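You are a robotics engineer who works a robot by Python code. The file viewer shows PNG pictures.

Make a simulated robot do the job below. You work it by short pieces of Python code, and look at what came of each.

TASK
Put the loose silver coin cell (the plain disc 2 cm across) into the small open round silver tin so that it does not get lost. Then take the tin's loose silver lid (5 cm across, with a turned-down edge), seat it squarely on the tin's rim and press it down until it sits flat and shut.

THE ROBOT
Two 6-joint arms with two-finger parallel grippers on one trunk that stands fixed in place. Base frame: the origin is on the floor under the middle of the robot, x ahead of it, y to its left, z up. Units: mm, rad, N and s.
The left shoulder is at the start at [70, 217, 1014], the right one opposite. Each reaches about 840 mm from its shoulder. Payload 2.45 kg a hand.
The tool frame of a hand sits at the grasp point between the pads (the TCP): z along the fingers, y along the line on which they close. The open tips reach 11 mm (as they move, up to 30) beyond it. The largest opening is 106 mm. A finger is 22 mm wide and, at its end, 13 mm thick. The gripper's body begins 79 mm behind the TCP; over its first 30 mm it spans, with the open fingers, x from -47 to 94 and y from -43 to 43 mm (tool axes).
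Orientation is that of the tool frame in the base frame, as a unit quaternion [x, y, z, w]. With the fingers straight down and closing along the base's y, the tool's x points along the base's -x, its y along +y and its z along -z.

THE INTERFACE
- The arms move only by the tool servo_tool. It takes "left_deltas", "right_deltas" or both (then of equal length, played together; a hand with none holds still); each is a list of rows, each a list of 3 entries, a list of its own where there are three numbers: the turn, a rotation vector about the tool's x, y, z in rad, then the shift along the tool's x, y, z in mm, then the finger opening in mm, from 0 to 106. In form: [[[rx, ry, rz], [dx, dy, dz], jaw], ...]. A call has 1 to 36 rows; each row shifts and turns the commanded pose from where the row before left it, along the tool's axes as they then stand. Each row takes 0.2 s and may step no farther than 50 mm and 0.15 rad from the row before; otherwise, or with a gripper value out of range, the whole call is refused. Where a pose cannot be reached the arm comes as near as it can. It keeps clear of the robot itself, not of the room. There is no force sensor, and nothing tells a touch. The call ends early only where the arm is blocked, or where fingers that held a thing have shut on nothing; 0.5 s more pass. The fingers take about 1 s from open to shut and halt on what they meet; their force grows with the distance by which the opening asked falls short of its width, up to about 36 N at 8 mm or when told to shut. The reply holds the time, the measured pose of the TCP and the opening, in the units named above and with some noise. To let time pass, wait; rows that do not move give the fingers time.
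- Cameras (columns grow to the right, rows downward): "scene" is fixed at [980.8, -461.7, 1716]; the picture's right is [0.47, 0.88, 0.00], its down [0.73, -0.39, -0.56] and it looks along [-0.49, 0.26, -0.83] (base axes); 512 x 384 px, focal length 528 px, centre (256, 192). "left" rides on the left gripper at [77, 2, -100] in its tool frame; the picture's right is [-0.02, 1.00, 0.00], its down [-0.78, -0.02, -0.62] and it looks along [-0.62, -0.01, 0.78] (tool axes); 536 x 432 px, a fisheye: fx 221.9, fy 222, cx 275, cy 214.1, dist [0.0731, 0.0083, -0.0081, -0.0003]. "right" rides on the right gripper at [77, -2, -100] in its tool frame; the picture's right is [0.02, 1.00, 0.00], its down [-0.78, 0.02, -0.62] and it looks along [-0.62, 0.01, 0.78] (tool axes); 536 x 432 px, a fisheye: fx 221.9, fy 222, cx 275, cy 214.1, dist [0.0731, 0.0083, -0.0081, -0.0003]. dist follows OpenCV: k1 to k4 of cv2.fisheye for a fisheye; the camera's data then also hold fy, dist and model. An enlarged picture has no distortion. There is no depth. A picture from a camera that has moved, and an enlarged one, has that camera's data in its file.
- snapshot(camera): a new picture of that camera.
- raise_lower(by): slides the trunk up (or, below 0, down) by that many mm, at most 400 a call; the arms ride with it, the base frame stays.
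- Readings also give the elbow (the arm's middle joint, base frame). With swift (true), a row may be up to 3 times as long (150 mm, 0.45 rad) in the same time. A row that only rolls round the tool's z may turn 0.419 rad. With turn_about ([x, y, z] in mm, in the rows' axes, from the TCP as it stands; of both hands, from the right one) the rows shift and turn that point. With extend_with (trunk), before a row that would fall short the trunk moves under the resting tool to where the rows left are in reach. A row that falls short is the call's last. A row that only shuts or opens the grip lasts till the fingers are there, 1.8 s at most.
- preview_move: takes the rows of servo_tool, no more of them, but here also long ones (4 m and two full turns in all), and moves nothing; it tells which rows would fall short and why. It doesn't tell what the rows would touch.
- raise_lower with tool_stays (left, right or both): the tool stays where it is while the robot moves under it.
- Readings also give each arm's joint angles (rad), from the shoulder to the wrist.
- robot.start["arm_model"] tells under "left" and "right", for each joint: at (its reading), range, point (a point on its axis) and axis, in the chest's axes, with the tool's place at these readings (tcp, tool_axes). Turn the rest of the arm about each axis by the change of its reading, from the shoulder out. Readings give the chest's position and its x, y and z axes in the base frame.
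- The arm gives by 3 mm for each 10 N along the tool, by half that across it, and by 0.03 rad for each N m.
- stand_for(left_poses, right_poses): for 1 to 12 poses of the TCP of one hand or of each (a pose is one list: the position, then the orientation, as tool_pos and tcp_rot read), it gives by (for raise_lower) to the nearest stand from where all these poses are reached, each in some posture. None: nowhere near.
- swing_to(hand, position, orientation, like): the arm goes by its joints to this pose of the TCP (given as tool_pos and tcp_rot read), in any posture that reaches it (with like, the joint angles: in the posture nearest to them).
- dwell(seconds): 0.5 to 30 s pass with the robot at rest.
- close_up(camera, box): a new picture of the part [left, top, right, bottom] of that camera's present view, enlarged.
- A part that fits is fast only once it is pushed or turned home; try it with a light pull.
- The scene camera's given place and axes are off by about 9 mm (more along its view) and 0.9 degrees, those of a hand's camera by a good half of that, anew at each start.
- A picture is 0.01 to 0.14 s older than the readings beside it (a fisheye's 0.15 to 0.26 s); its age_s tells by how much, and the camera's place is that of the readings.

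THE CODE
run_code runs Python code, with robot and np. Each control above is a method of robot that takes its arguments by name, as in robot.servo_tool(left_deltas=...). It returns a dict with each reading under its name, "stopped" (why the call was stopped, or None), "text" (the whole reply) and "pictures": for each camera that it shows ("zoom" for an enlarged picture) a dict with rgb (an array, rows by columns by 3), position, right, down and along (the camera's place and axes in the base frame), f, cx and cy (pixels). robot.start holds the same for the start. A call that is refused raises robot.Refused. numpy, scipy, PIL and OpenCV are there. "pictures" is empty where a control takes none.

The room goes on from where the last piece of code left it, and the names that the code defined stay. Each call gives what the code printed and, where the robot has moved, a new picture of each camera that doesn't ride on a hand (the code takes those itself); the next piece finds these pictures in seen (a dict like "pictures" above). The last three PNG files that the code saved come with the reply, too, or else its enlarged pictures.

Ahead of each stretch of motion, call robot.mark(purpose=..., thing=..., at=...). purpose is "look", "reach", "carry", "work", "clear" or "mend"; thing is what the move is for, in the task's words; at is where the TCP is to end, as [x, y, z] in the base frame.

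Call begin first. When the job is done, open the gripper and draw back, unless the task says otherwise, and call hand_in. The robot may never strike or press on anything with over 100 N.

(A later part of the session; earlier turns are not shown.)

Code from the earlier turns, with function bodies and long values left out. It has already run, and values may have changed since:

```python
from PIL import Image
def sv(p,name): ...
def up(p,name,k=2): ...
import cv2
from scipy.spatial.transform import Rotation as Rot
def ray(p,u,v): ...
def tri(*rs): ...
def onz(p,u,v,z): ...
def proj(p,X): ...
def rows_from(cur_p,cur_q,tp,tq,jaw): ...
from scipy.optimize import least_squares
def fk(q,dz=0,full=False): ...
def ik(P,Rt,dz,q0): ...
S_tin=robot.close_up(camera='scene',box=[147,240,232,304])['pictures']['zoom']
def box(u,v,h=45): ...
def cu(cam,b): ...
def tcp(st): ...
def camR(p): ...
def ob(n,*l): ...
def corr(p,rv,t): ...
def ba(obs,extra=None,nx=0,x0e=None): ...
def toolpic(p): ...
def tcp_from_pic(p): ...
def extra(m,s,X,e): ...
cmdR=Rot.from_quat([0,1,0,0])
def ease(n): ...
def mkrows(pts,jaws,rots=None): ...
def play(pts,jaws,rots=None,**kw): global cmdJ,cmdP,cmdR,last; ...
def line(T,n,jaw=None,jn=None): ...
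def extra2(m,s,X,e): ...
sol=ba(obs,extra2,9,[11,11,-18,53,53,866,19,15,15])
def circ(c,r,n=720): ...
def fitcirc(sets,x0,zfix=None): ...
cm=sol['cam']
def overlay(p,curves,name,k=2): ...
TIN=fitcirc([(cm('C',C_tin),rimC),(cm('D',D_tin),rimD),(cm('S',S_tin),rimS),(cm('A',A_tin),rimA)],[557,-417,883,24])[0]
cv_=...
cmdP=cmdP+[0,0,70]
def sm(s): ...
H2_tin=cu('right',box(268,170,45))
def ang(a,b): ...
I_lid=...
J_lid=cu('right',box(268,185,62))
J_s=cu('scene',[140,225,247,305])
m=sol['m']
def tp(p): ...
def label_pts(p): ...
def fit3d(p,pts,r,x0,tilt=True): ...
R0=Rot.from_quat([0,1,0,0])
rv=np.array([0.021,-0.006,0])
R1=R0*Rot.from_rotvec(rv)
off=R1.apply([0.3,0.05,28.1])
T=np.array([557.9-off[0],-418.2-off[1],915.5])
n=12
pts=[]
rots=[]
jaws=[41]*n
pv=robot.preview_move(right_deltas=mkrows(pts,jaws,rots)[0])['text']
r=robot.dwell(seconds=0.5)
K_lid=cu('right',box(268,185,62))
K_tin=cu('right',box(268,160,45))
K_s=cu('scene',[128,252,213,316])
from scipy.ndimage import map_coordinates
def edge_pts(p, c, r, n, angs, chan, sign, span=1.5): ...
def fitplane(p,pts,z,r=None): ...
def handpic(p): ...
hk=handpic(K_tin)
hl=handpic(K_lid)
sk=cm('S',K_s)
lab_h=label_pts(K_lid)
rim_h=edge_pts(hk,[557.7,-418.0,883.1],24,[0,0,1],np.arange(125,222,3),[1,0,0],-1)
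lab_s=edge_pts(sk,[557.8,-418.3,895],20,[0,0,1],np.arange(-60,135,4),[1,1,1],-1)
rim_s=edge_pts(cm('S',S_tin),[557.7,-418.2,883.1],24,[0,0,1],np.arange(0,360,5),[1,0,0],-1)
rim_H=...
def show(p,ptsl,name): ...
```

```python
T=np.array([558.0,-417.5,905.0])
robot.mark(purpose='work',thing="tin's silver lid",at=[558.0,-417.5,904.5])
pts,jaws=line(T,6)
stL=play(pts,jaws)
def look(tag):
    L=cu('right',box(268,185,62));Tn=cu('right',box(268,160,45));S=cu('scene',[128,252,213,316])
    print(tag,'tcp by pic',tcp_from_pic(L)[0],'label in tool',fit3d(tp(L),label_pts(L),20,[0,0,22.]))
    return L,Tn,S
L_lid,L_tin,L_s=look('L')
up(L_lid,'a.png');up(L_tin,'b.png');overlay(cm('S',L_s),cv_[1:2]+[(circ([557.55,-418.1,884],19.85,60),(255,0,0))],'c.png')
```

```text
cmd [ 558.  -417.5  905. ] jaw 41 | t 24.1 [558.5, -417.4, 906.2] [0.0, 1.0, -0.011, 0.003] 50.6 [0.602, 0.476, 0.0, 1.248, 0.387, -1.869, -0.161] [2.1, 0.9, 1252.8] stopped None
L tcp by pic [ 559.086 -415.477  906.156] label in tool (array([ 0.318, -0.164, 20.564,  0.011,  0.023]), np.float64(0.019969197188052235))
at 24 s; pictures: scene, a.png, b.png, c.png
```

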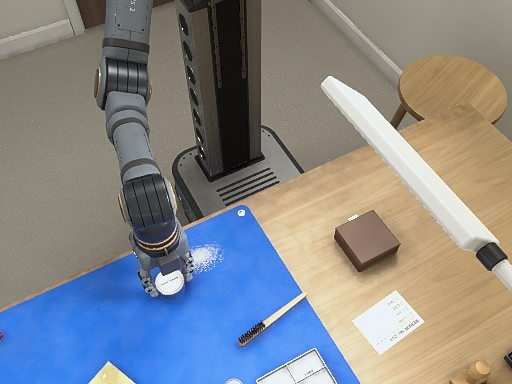

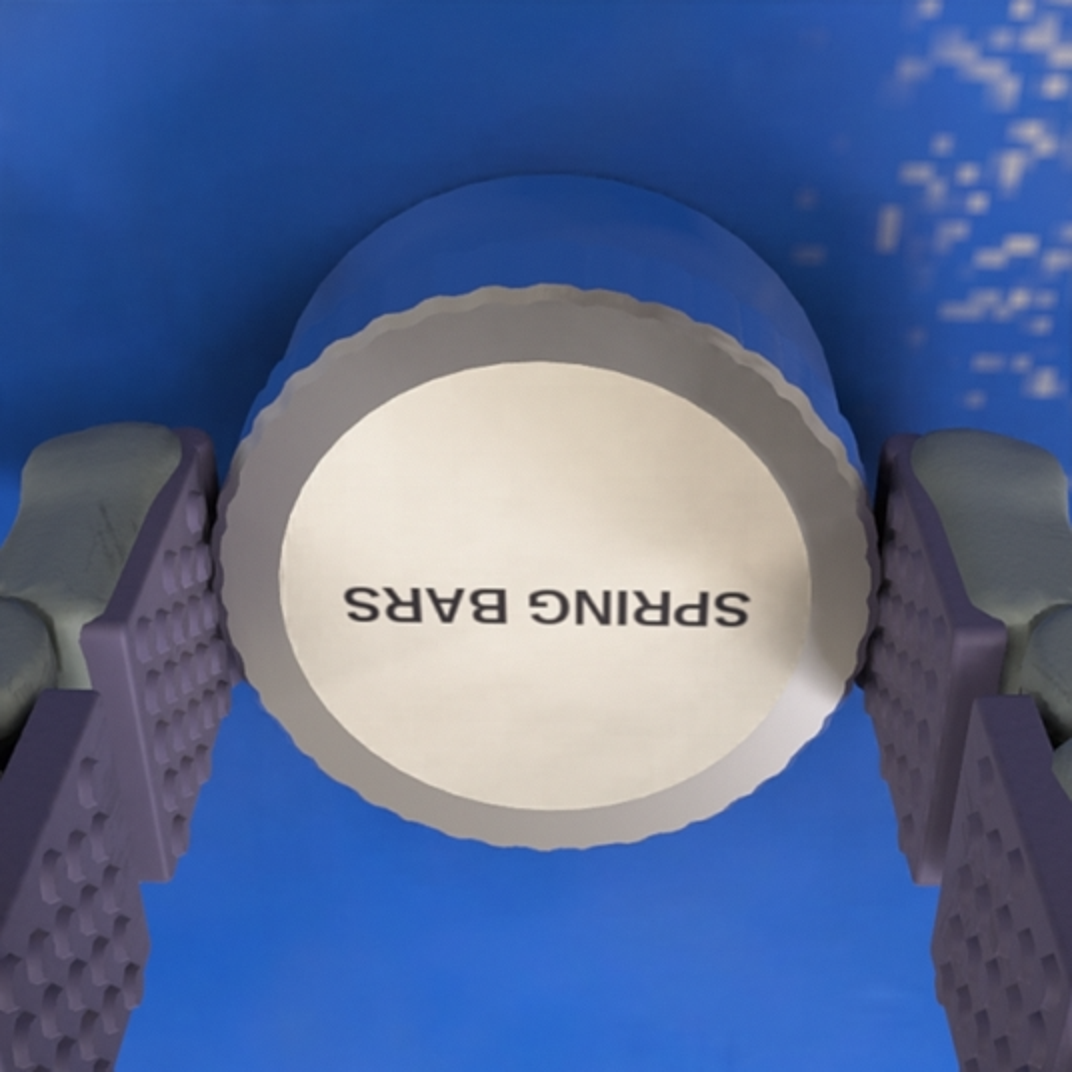

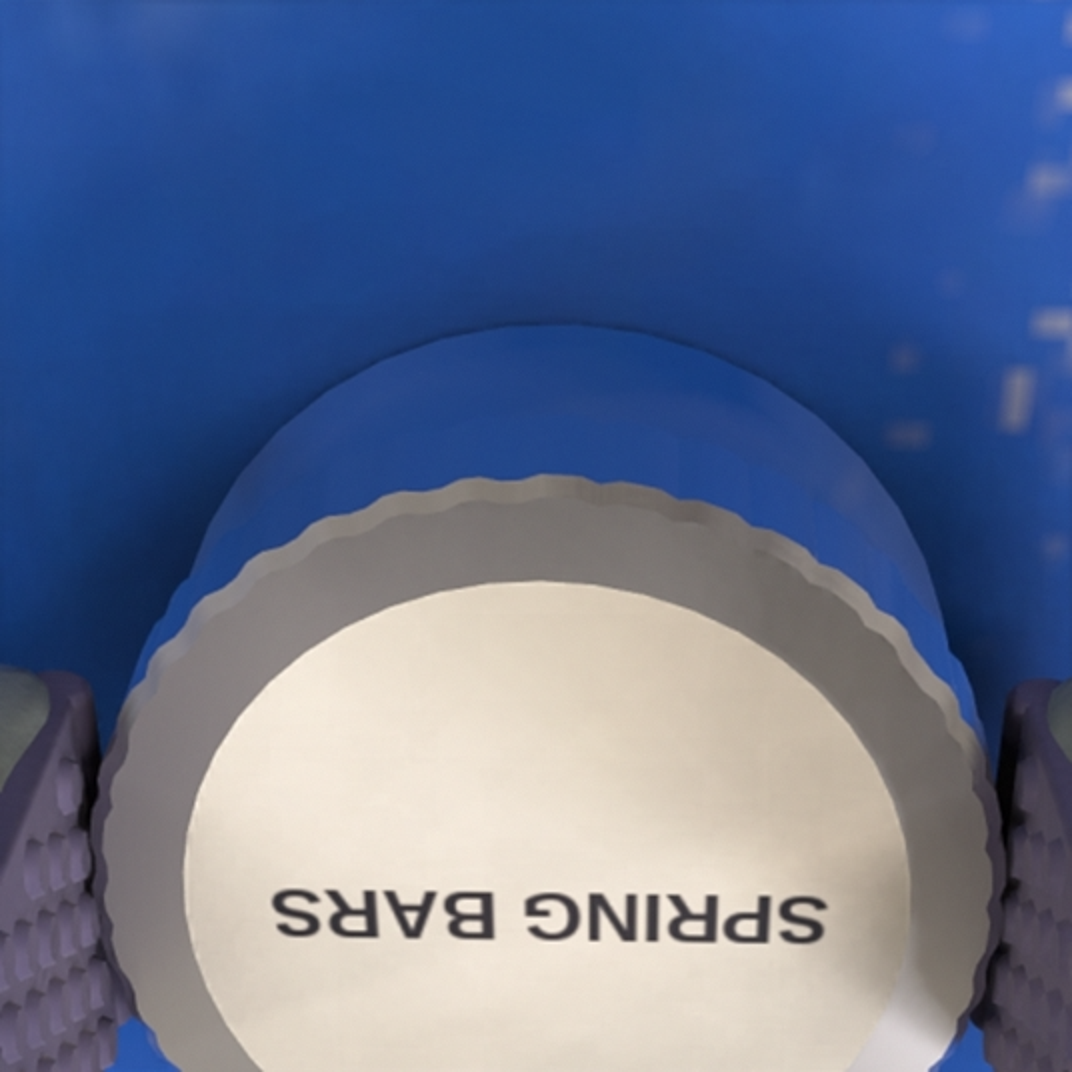

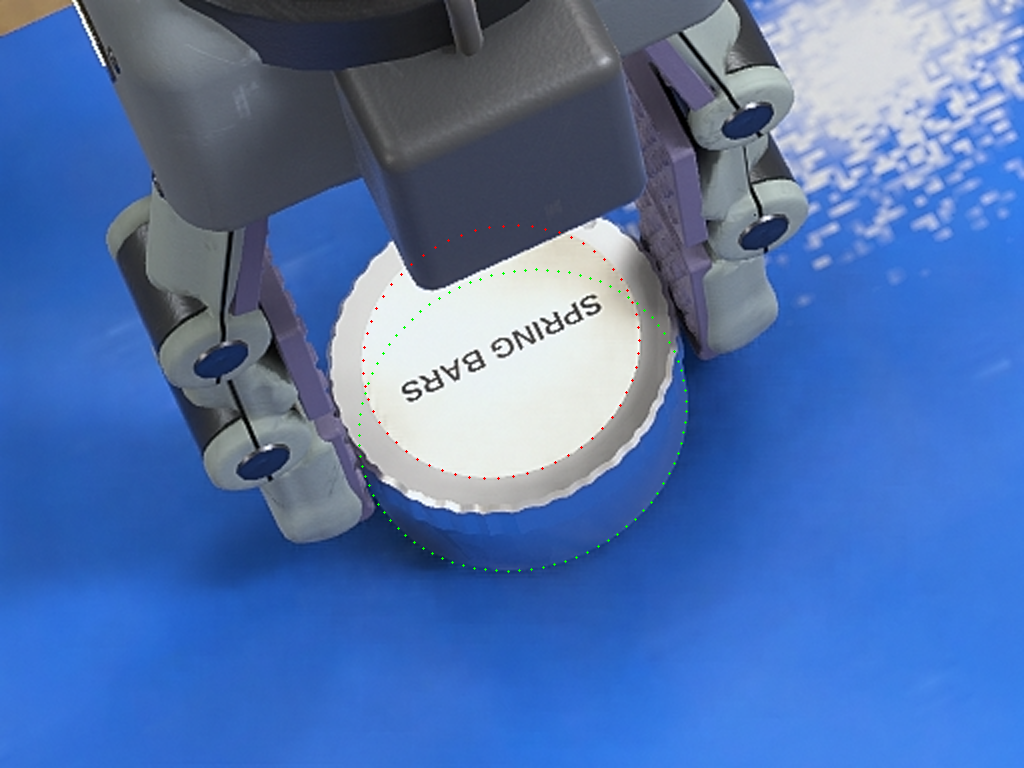

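```python
robot.mark(purpose='work',thing="tin's silver lid",at=[558.0,-417.5,904.5])
pts,jaws=line([558.0,-417.5,897.0],4)
pts+=[pts[-1]];jaws+=[41]
stM=play(pts,jaws)
M_lid,M_tin,M_s=look('M')
up(M_lid,'a.png');up(M_tin,'b.png');overlay(cm('S',M_s),cv_[1:2]+[(circ([557.55,-418.1,884],19.85,60),(255,0,0))],'c.png')
```

```text
cmd [ 558.  -417.5  897. ] jaw 41 | t 25.2 [557.0, -417.0, 904.0] [0.0, 1.0, -0.014, 0.005] 50.6 [0.606, 0.473, 0.0, 1.232, 0.38, -1.857, -0.166] [1.1, 1.4, 1252.3] stopped None
M tcp by pic [ 558.814 -416.421  904.611] label in tool (array([ 0.296, -0.165, 20.624,  0.009,  0.022]), np.float64(0.017962537741434303))
at 25 s; pictures: scene, a.png, b.png, c.png
```

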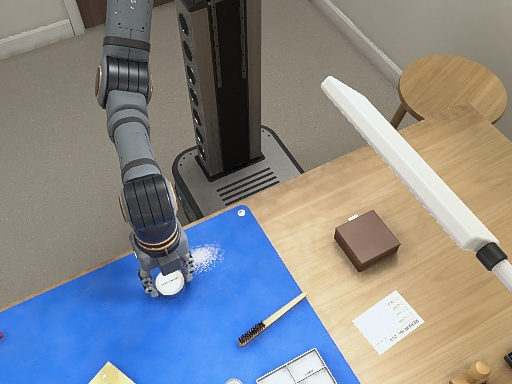

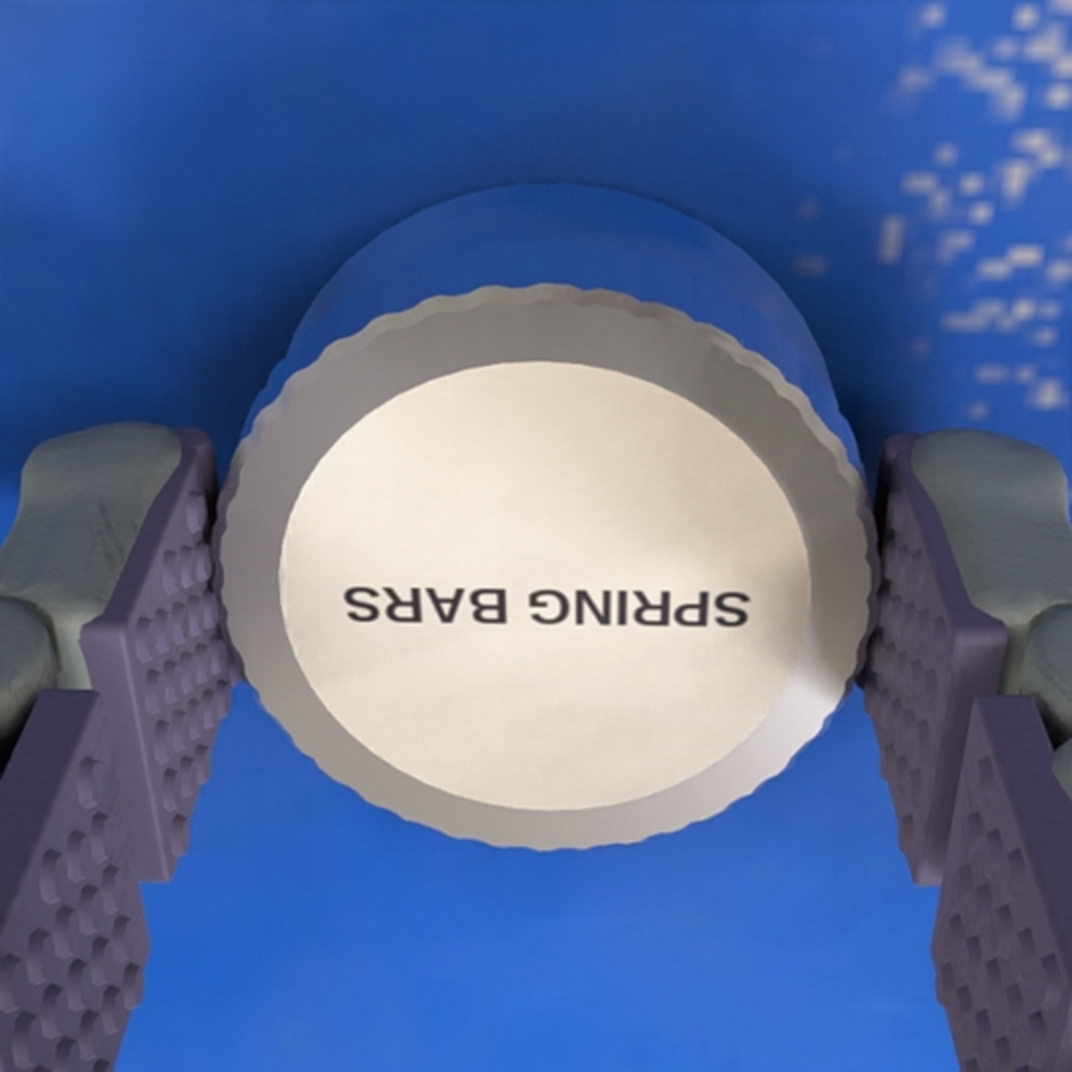

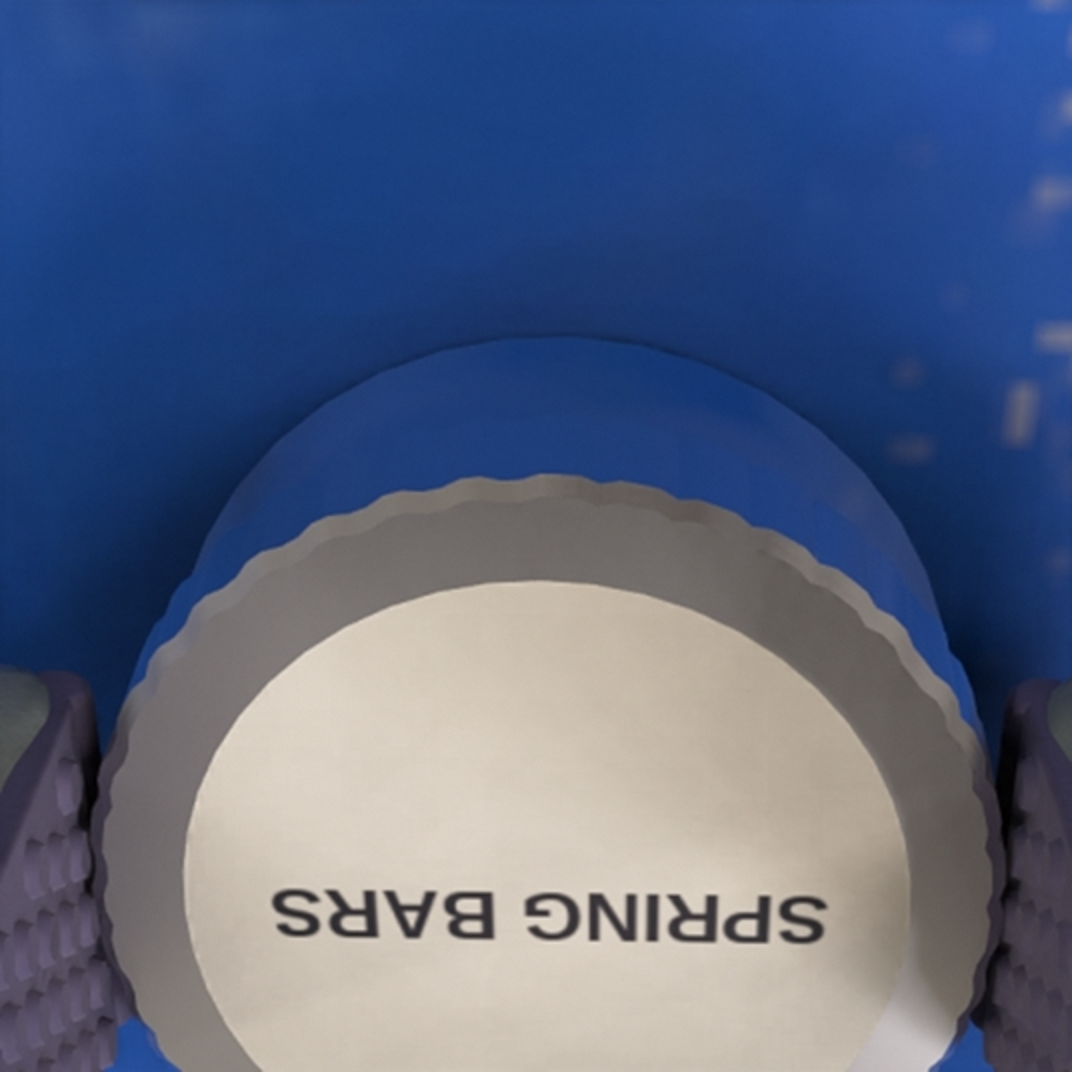

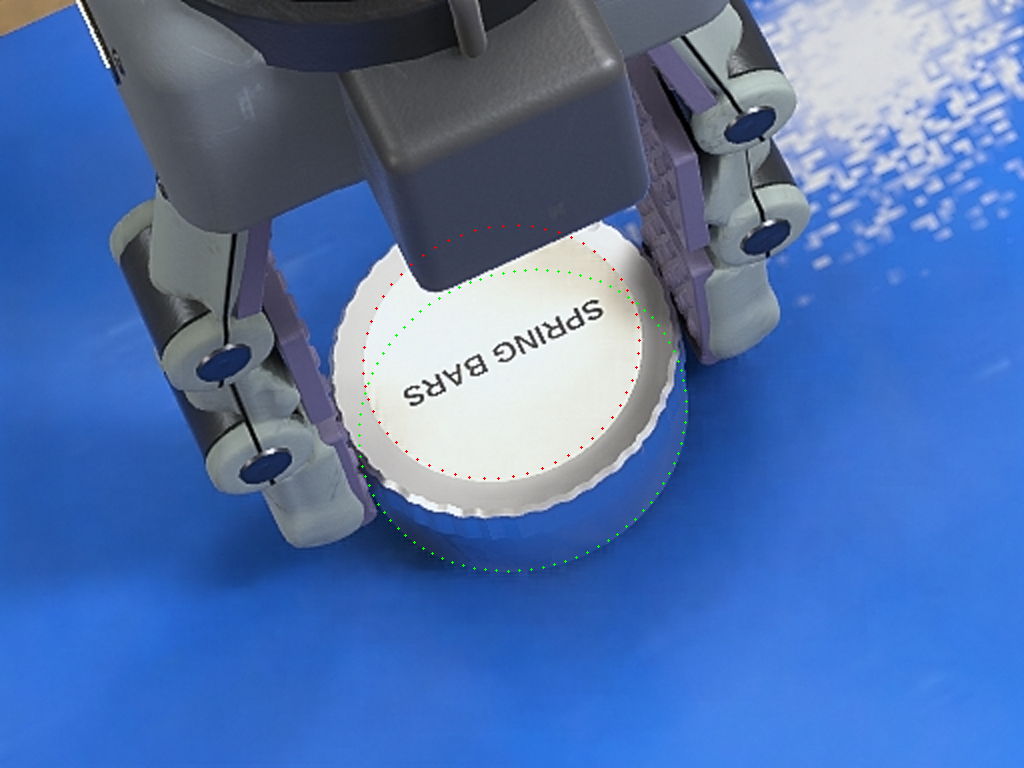

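```python
robot.mark(purpose='work',thing="tin's silver lid",at=[558.0,-417.5,910.0])
pts,jaws=line([558.0,-417.5,910.0],5)
stN=play(pts,jaws)
N_lid,N_tin,N_s=look('N')
up(N_tin,'b.png');overlay(cm('S',N_s),cv_[1:2]+[(circ([557.55,-418.1,884],19.85,60),(255,0,0))],'c.png')
```

```text
cmd [ 558.  -417.5  910. ] jaw 41 | t 26.6 [558.7, -417.5, 910.2] [0.0, 1.0, -0.011, 0.001] 50.6 [0.607, 0.478, 0.0, 1.251, 0.387, -1.88, -0.159] [4.4, 0.5, 1252.5] stopped None
N tcp by pic [ 558.638 -418.639  909.565] label in tool (array([ 0.299, -0.16 , 20.633,  0.01 ,  0.02 ]), np.float64(0.01839468749097506))
at 27 s; pictures: scene, b.png, c.png
```

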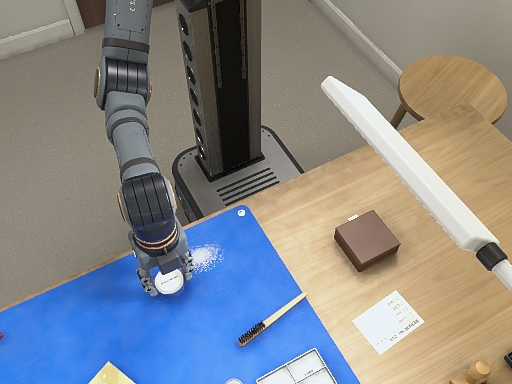

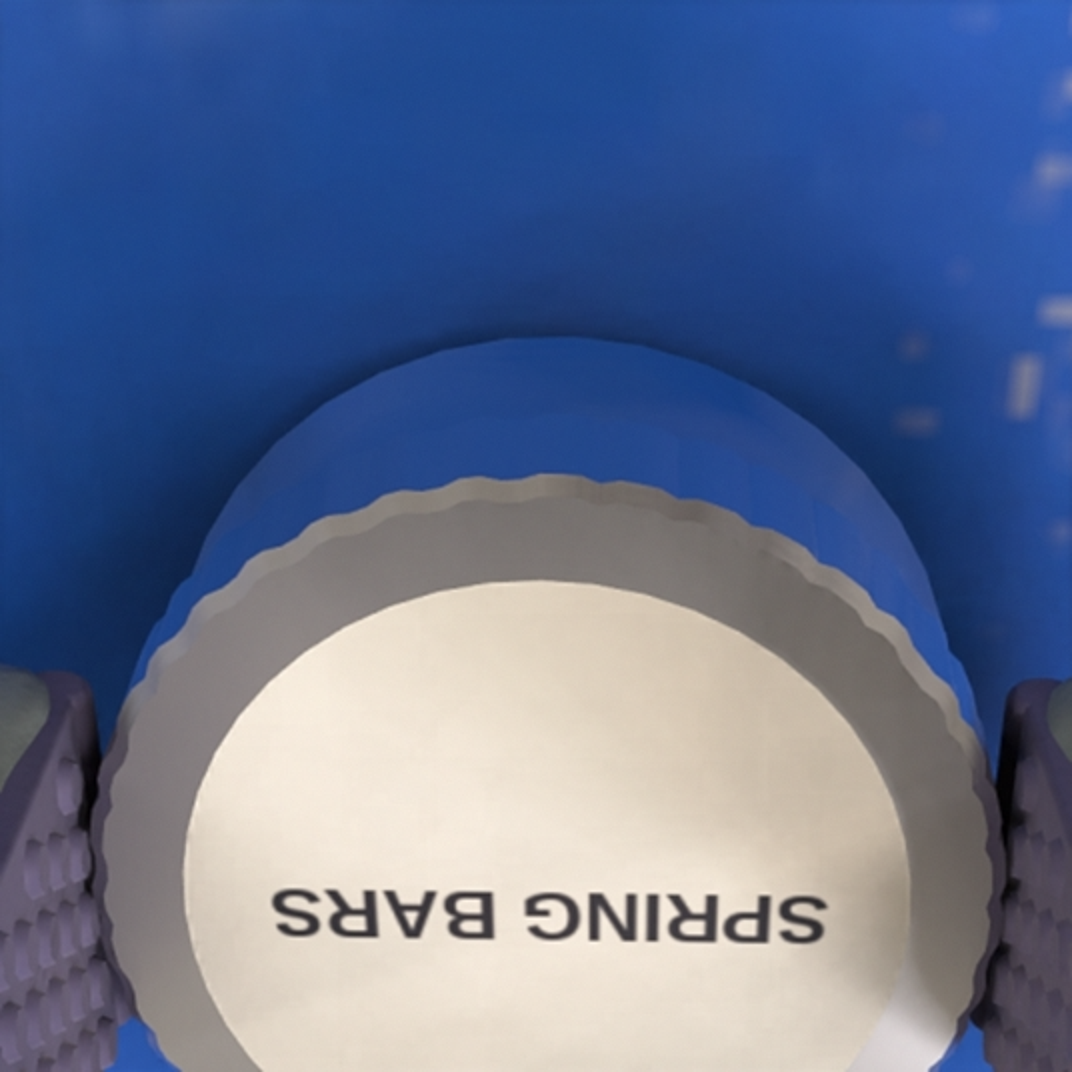

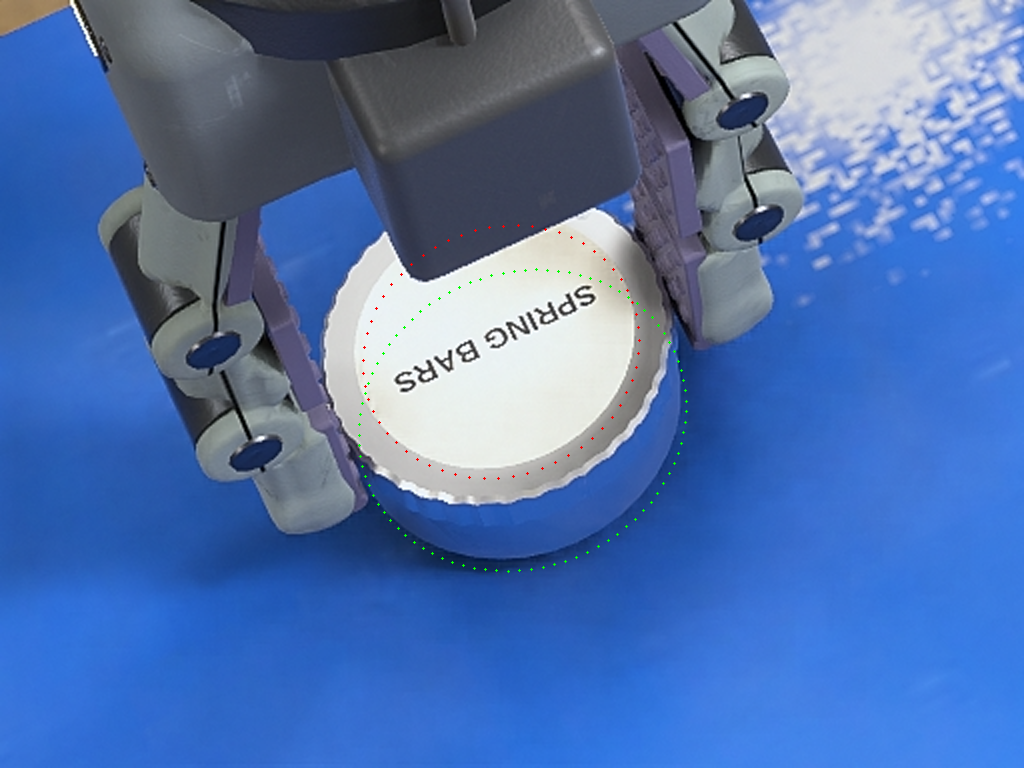

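```python
robot.mark(purpose='carry',thing="shut silver tin",at=[558.0,-417.5,904.0])
pts,jaws=line([558.0,-417.5,903.0],5)
Rs=cmdR;rots=[Rot.from_rotvec([0,0,-0.12*s])*Rs for s in ease(5)]
stO=play(pts,jaws,rots)
O_lid,O_tin,O_s=look('O')
P0=cmdP.copy();T=np.array([558.0,-417.5,964.0])
pts=[P0]+[P0+(T-P0)*s for s in ease(6)];jaws=[66]*7
pv=robot.preview_move(right_deltas=mkrows(pts,jaws)[0])['text'];print(pv)
if 'every row' in pv and stO['stopped'] is None:
    robot.mark(purpose='clear',thing="shut silver tin",at=list(map(float,T)))
    stP=play(pts,jaws)
    P_tin=cu('right',box(268,145,45));P_s=cu('scene',[128,252,213,316])
    up(P_tin,'a.png');up(P_s,'b.png')
```

```text
cmd [ 558.  -417.5  903. ] jaw 41 | t 28.0 [558.9, -417.4, 905.1] [0.06, 0.998, -0.012, 0.002] 50.6 [0.604, 0.475, 0.0, 1.241, 0.384, -1.868, -0.044] [4.0, 1.0, 1252.6] stopped None
O tcp by pic [ 558.306 -416.895  904.969] label in tool (array([ 0.316, -0.158, 20.591,  0.01 ,  0.021]), np.float64(0.018755156762825465))
every row is in reach
cmd [ 558.  -417.5  964. ] jaw 66 | t 30.3 [557.0, -417.8, 962.7] [0.06, 0.998, -0.012, 0.002] 65.9 [0.675, 0.501, 0.0, 1.314, 0.405, -2.009, -0.026] [4.6, 0.4, 1252.6] stopped None
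at 30 s; pictures: scene, a.png, b.png
```

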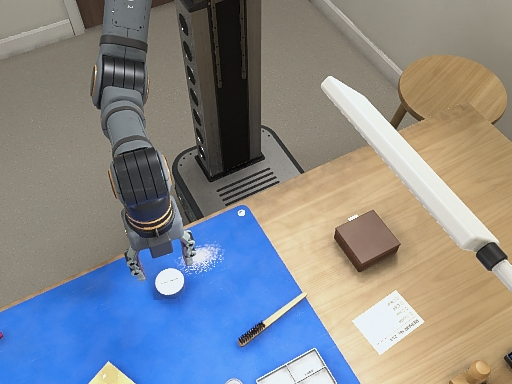

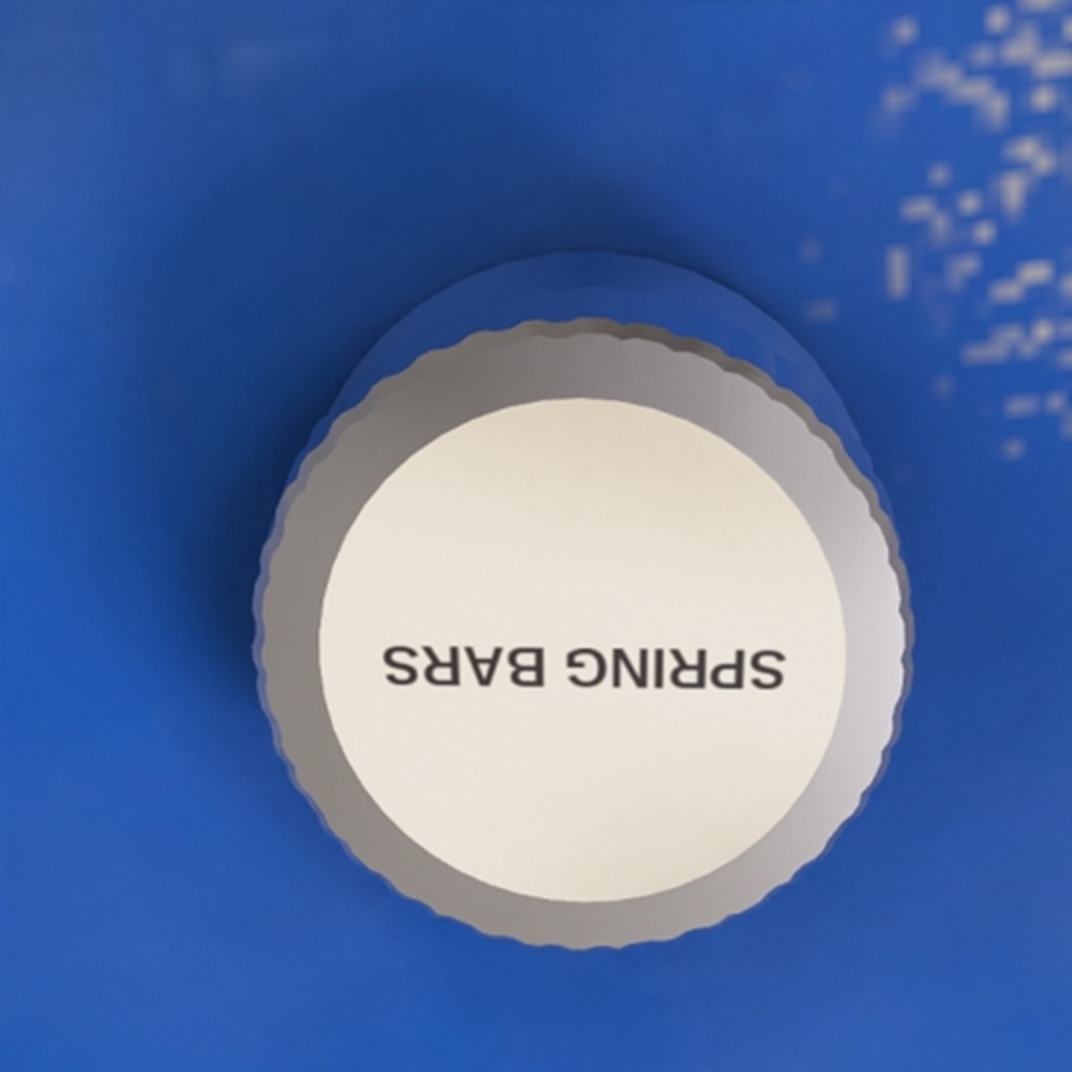

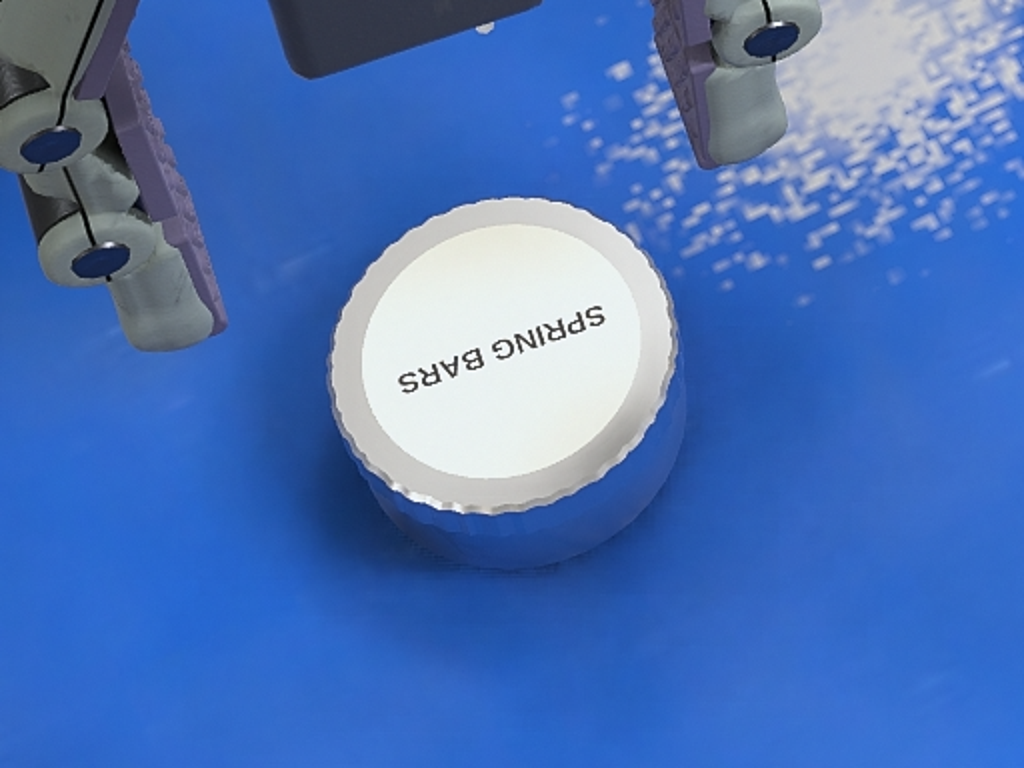

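```python
hp=cm('P',P_tin);sp=cm('S',P_s)
c=tri(ray(hp,583/2,649/2),ray(sp,501/2,351/2));print('label centre',c)
lh=edge_pts(hp,c[0],20,[0,0,1],np.arange(0,360,4),[1,0,-1],-1)
print('hand fit (x,y,z,nx,ny)',fit3d(hp,lh,20,c[0]))
print('rim z',TIN[2])
print(fitcirc([(hp,lh*2),(sp,2*edge_pts(sp,c[0],20,[0,0,1],np.arange(0,360,4),[1,1,1],-1))],[558,-418,884,20]))
up(robot.snapshot(camera='right')['pictures']['right'],'a.png')
```

```text
label centre (array([ 557.271, -417.446,  883.138]), [np.float64(0.6878790808872007), np.float64(0.6878790808872299)])
hand fit (x,y,z,nx,ny) (array([ 557.869, -416.819,  885.242,    0.019,    0.006]), np.float64(0.05071513876236189))
rim z 882.842009590392
(array([ 557.946, -417.466,  884.758,   19.967]), np.float64(0.4608181098106217))
at 30 s; pictures: a.png
```

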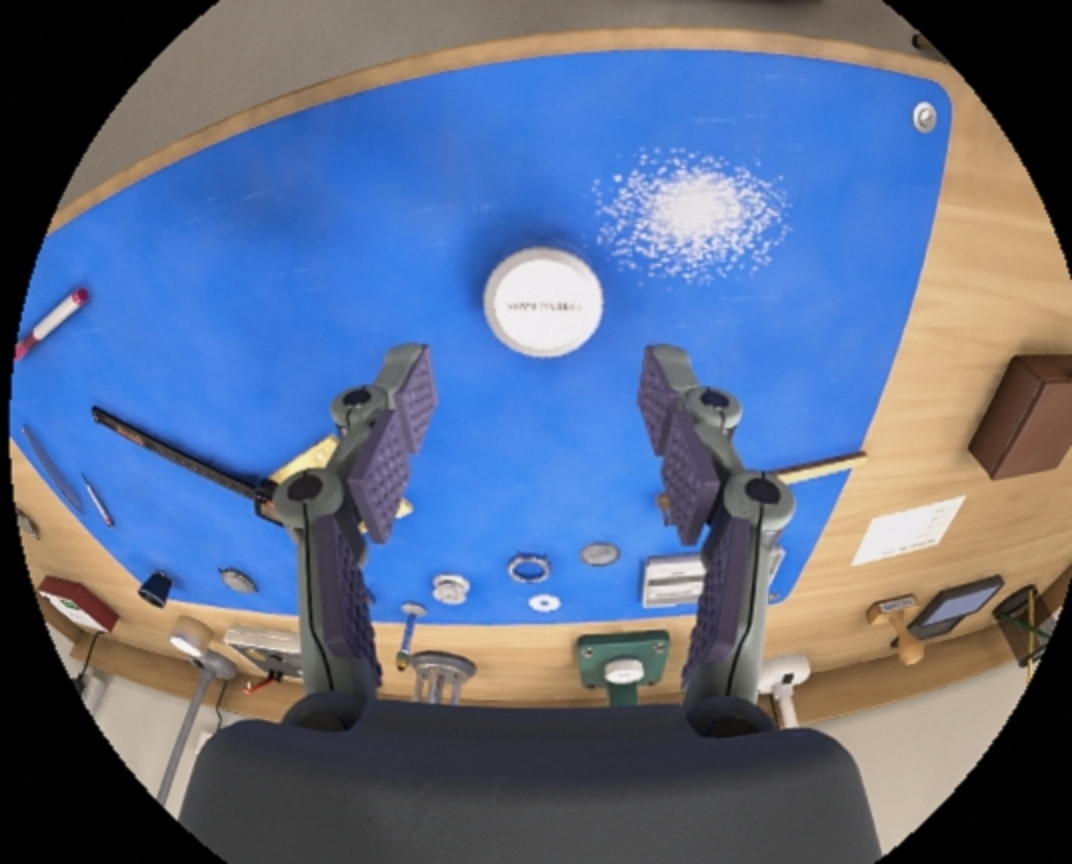

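Request:
hand_in()

```text
Handed in.
```

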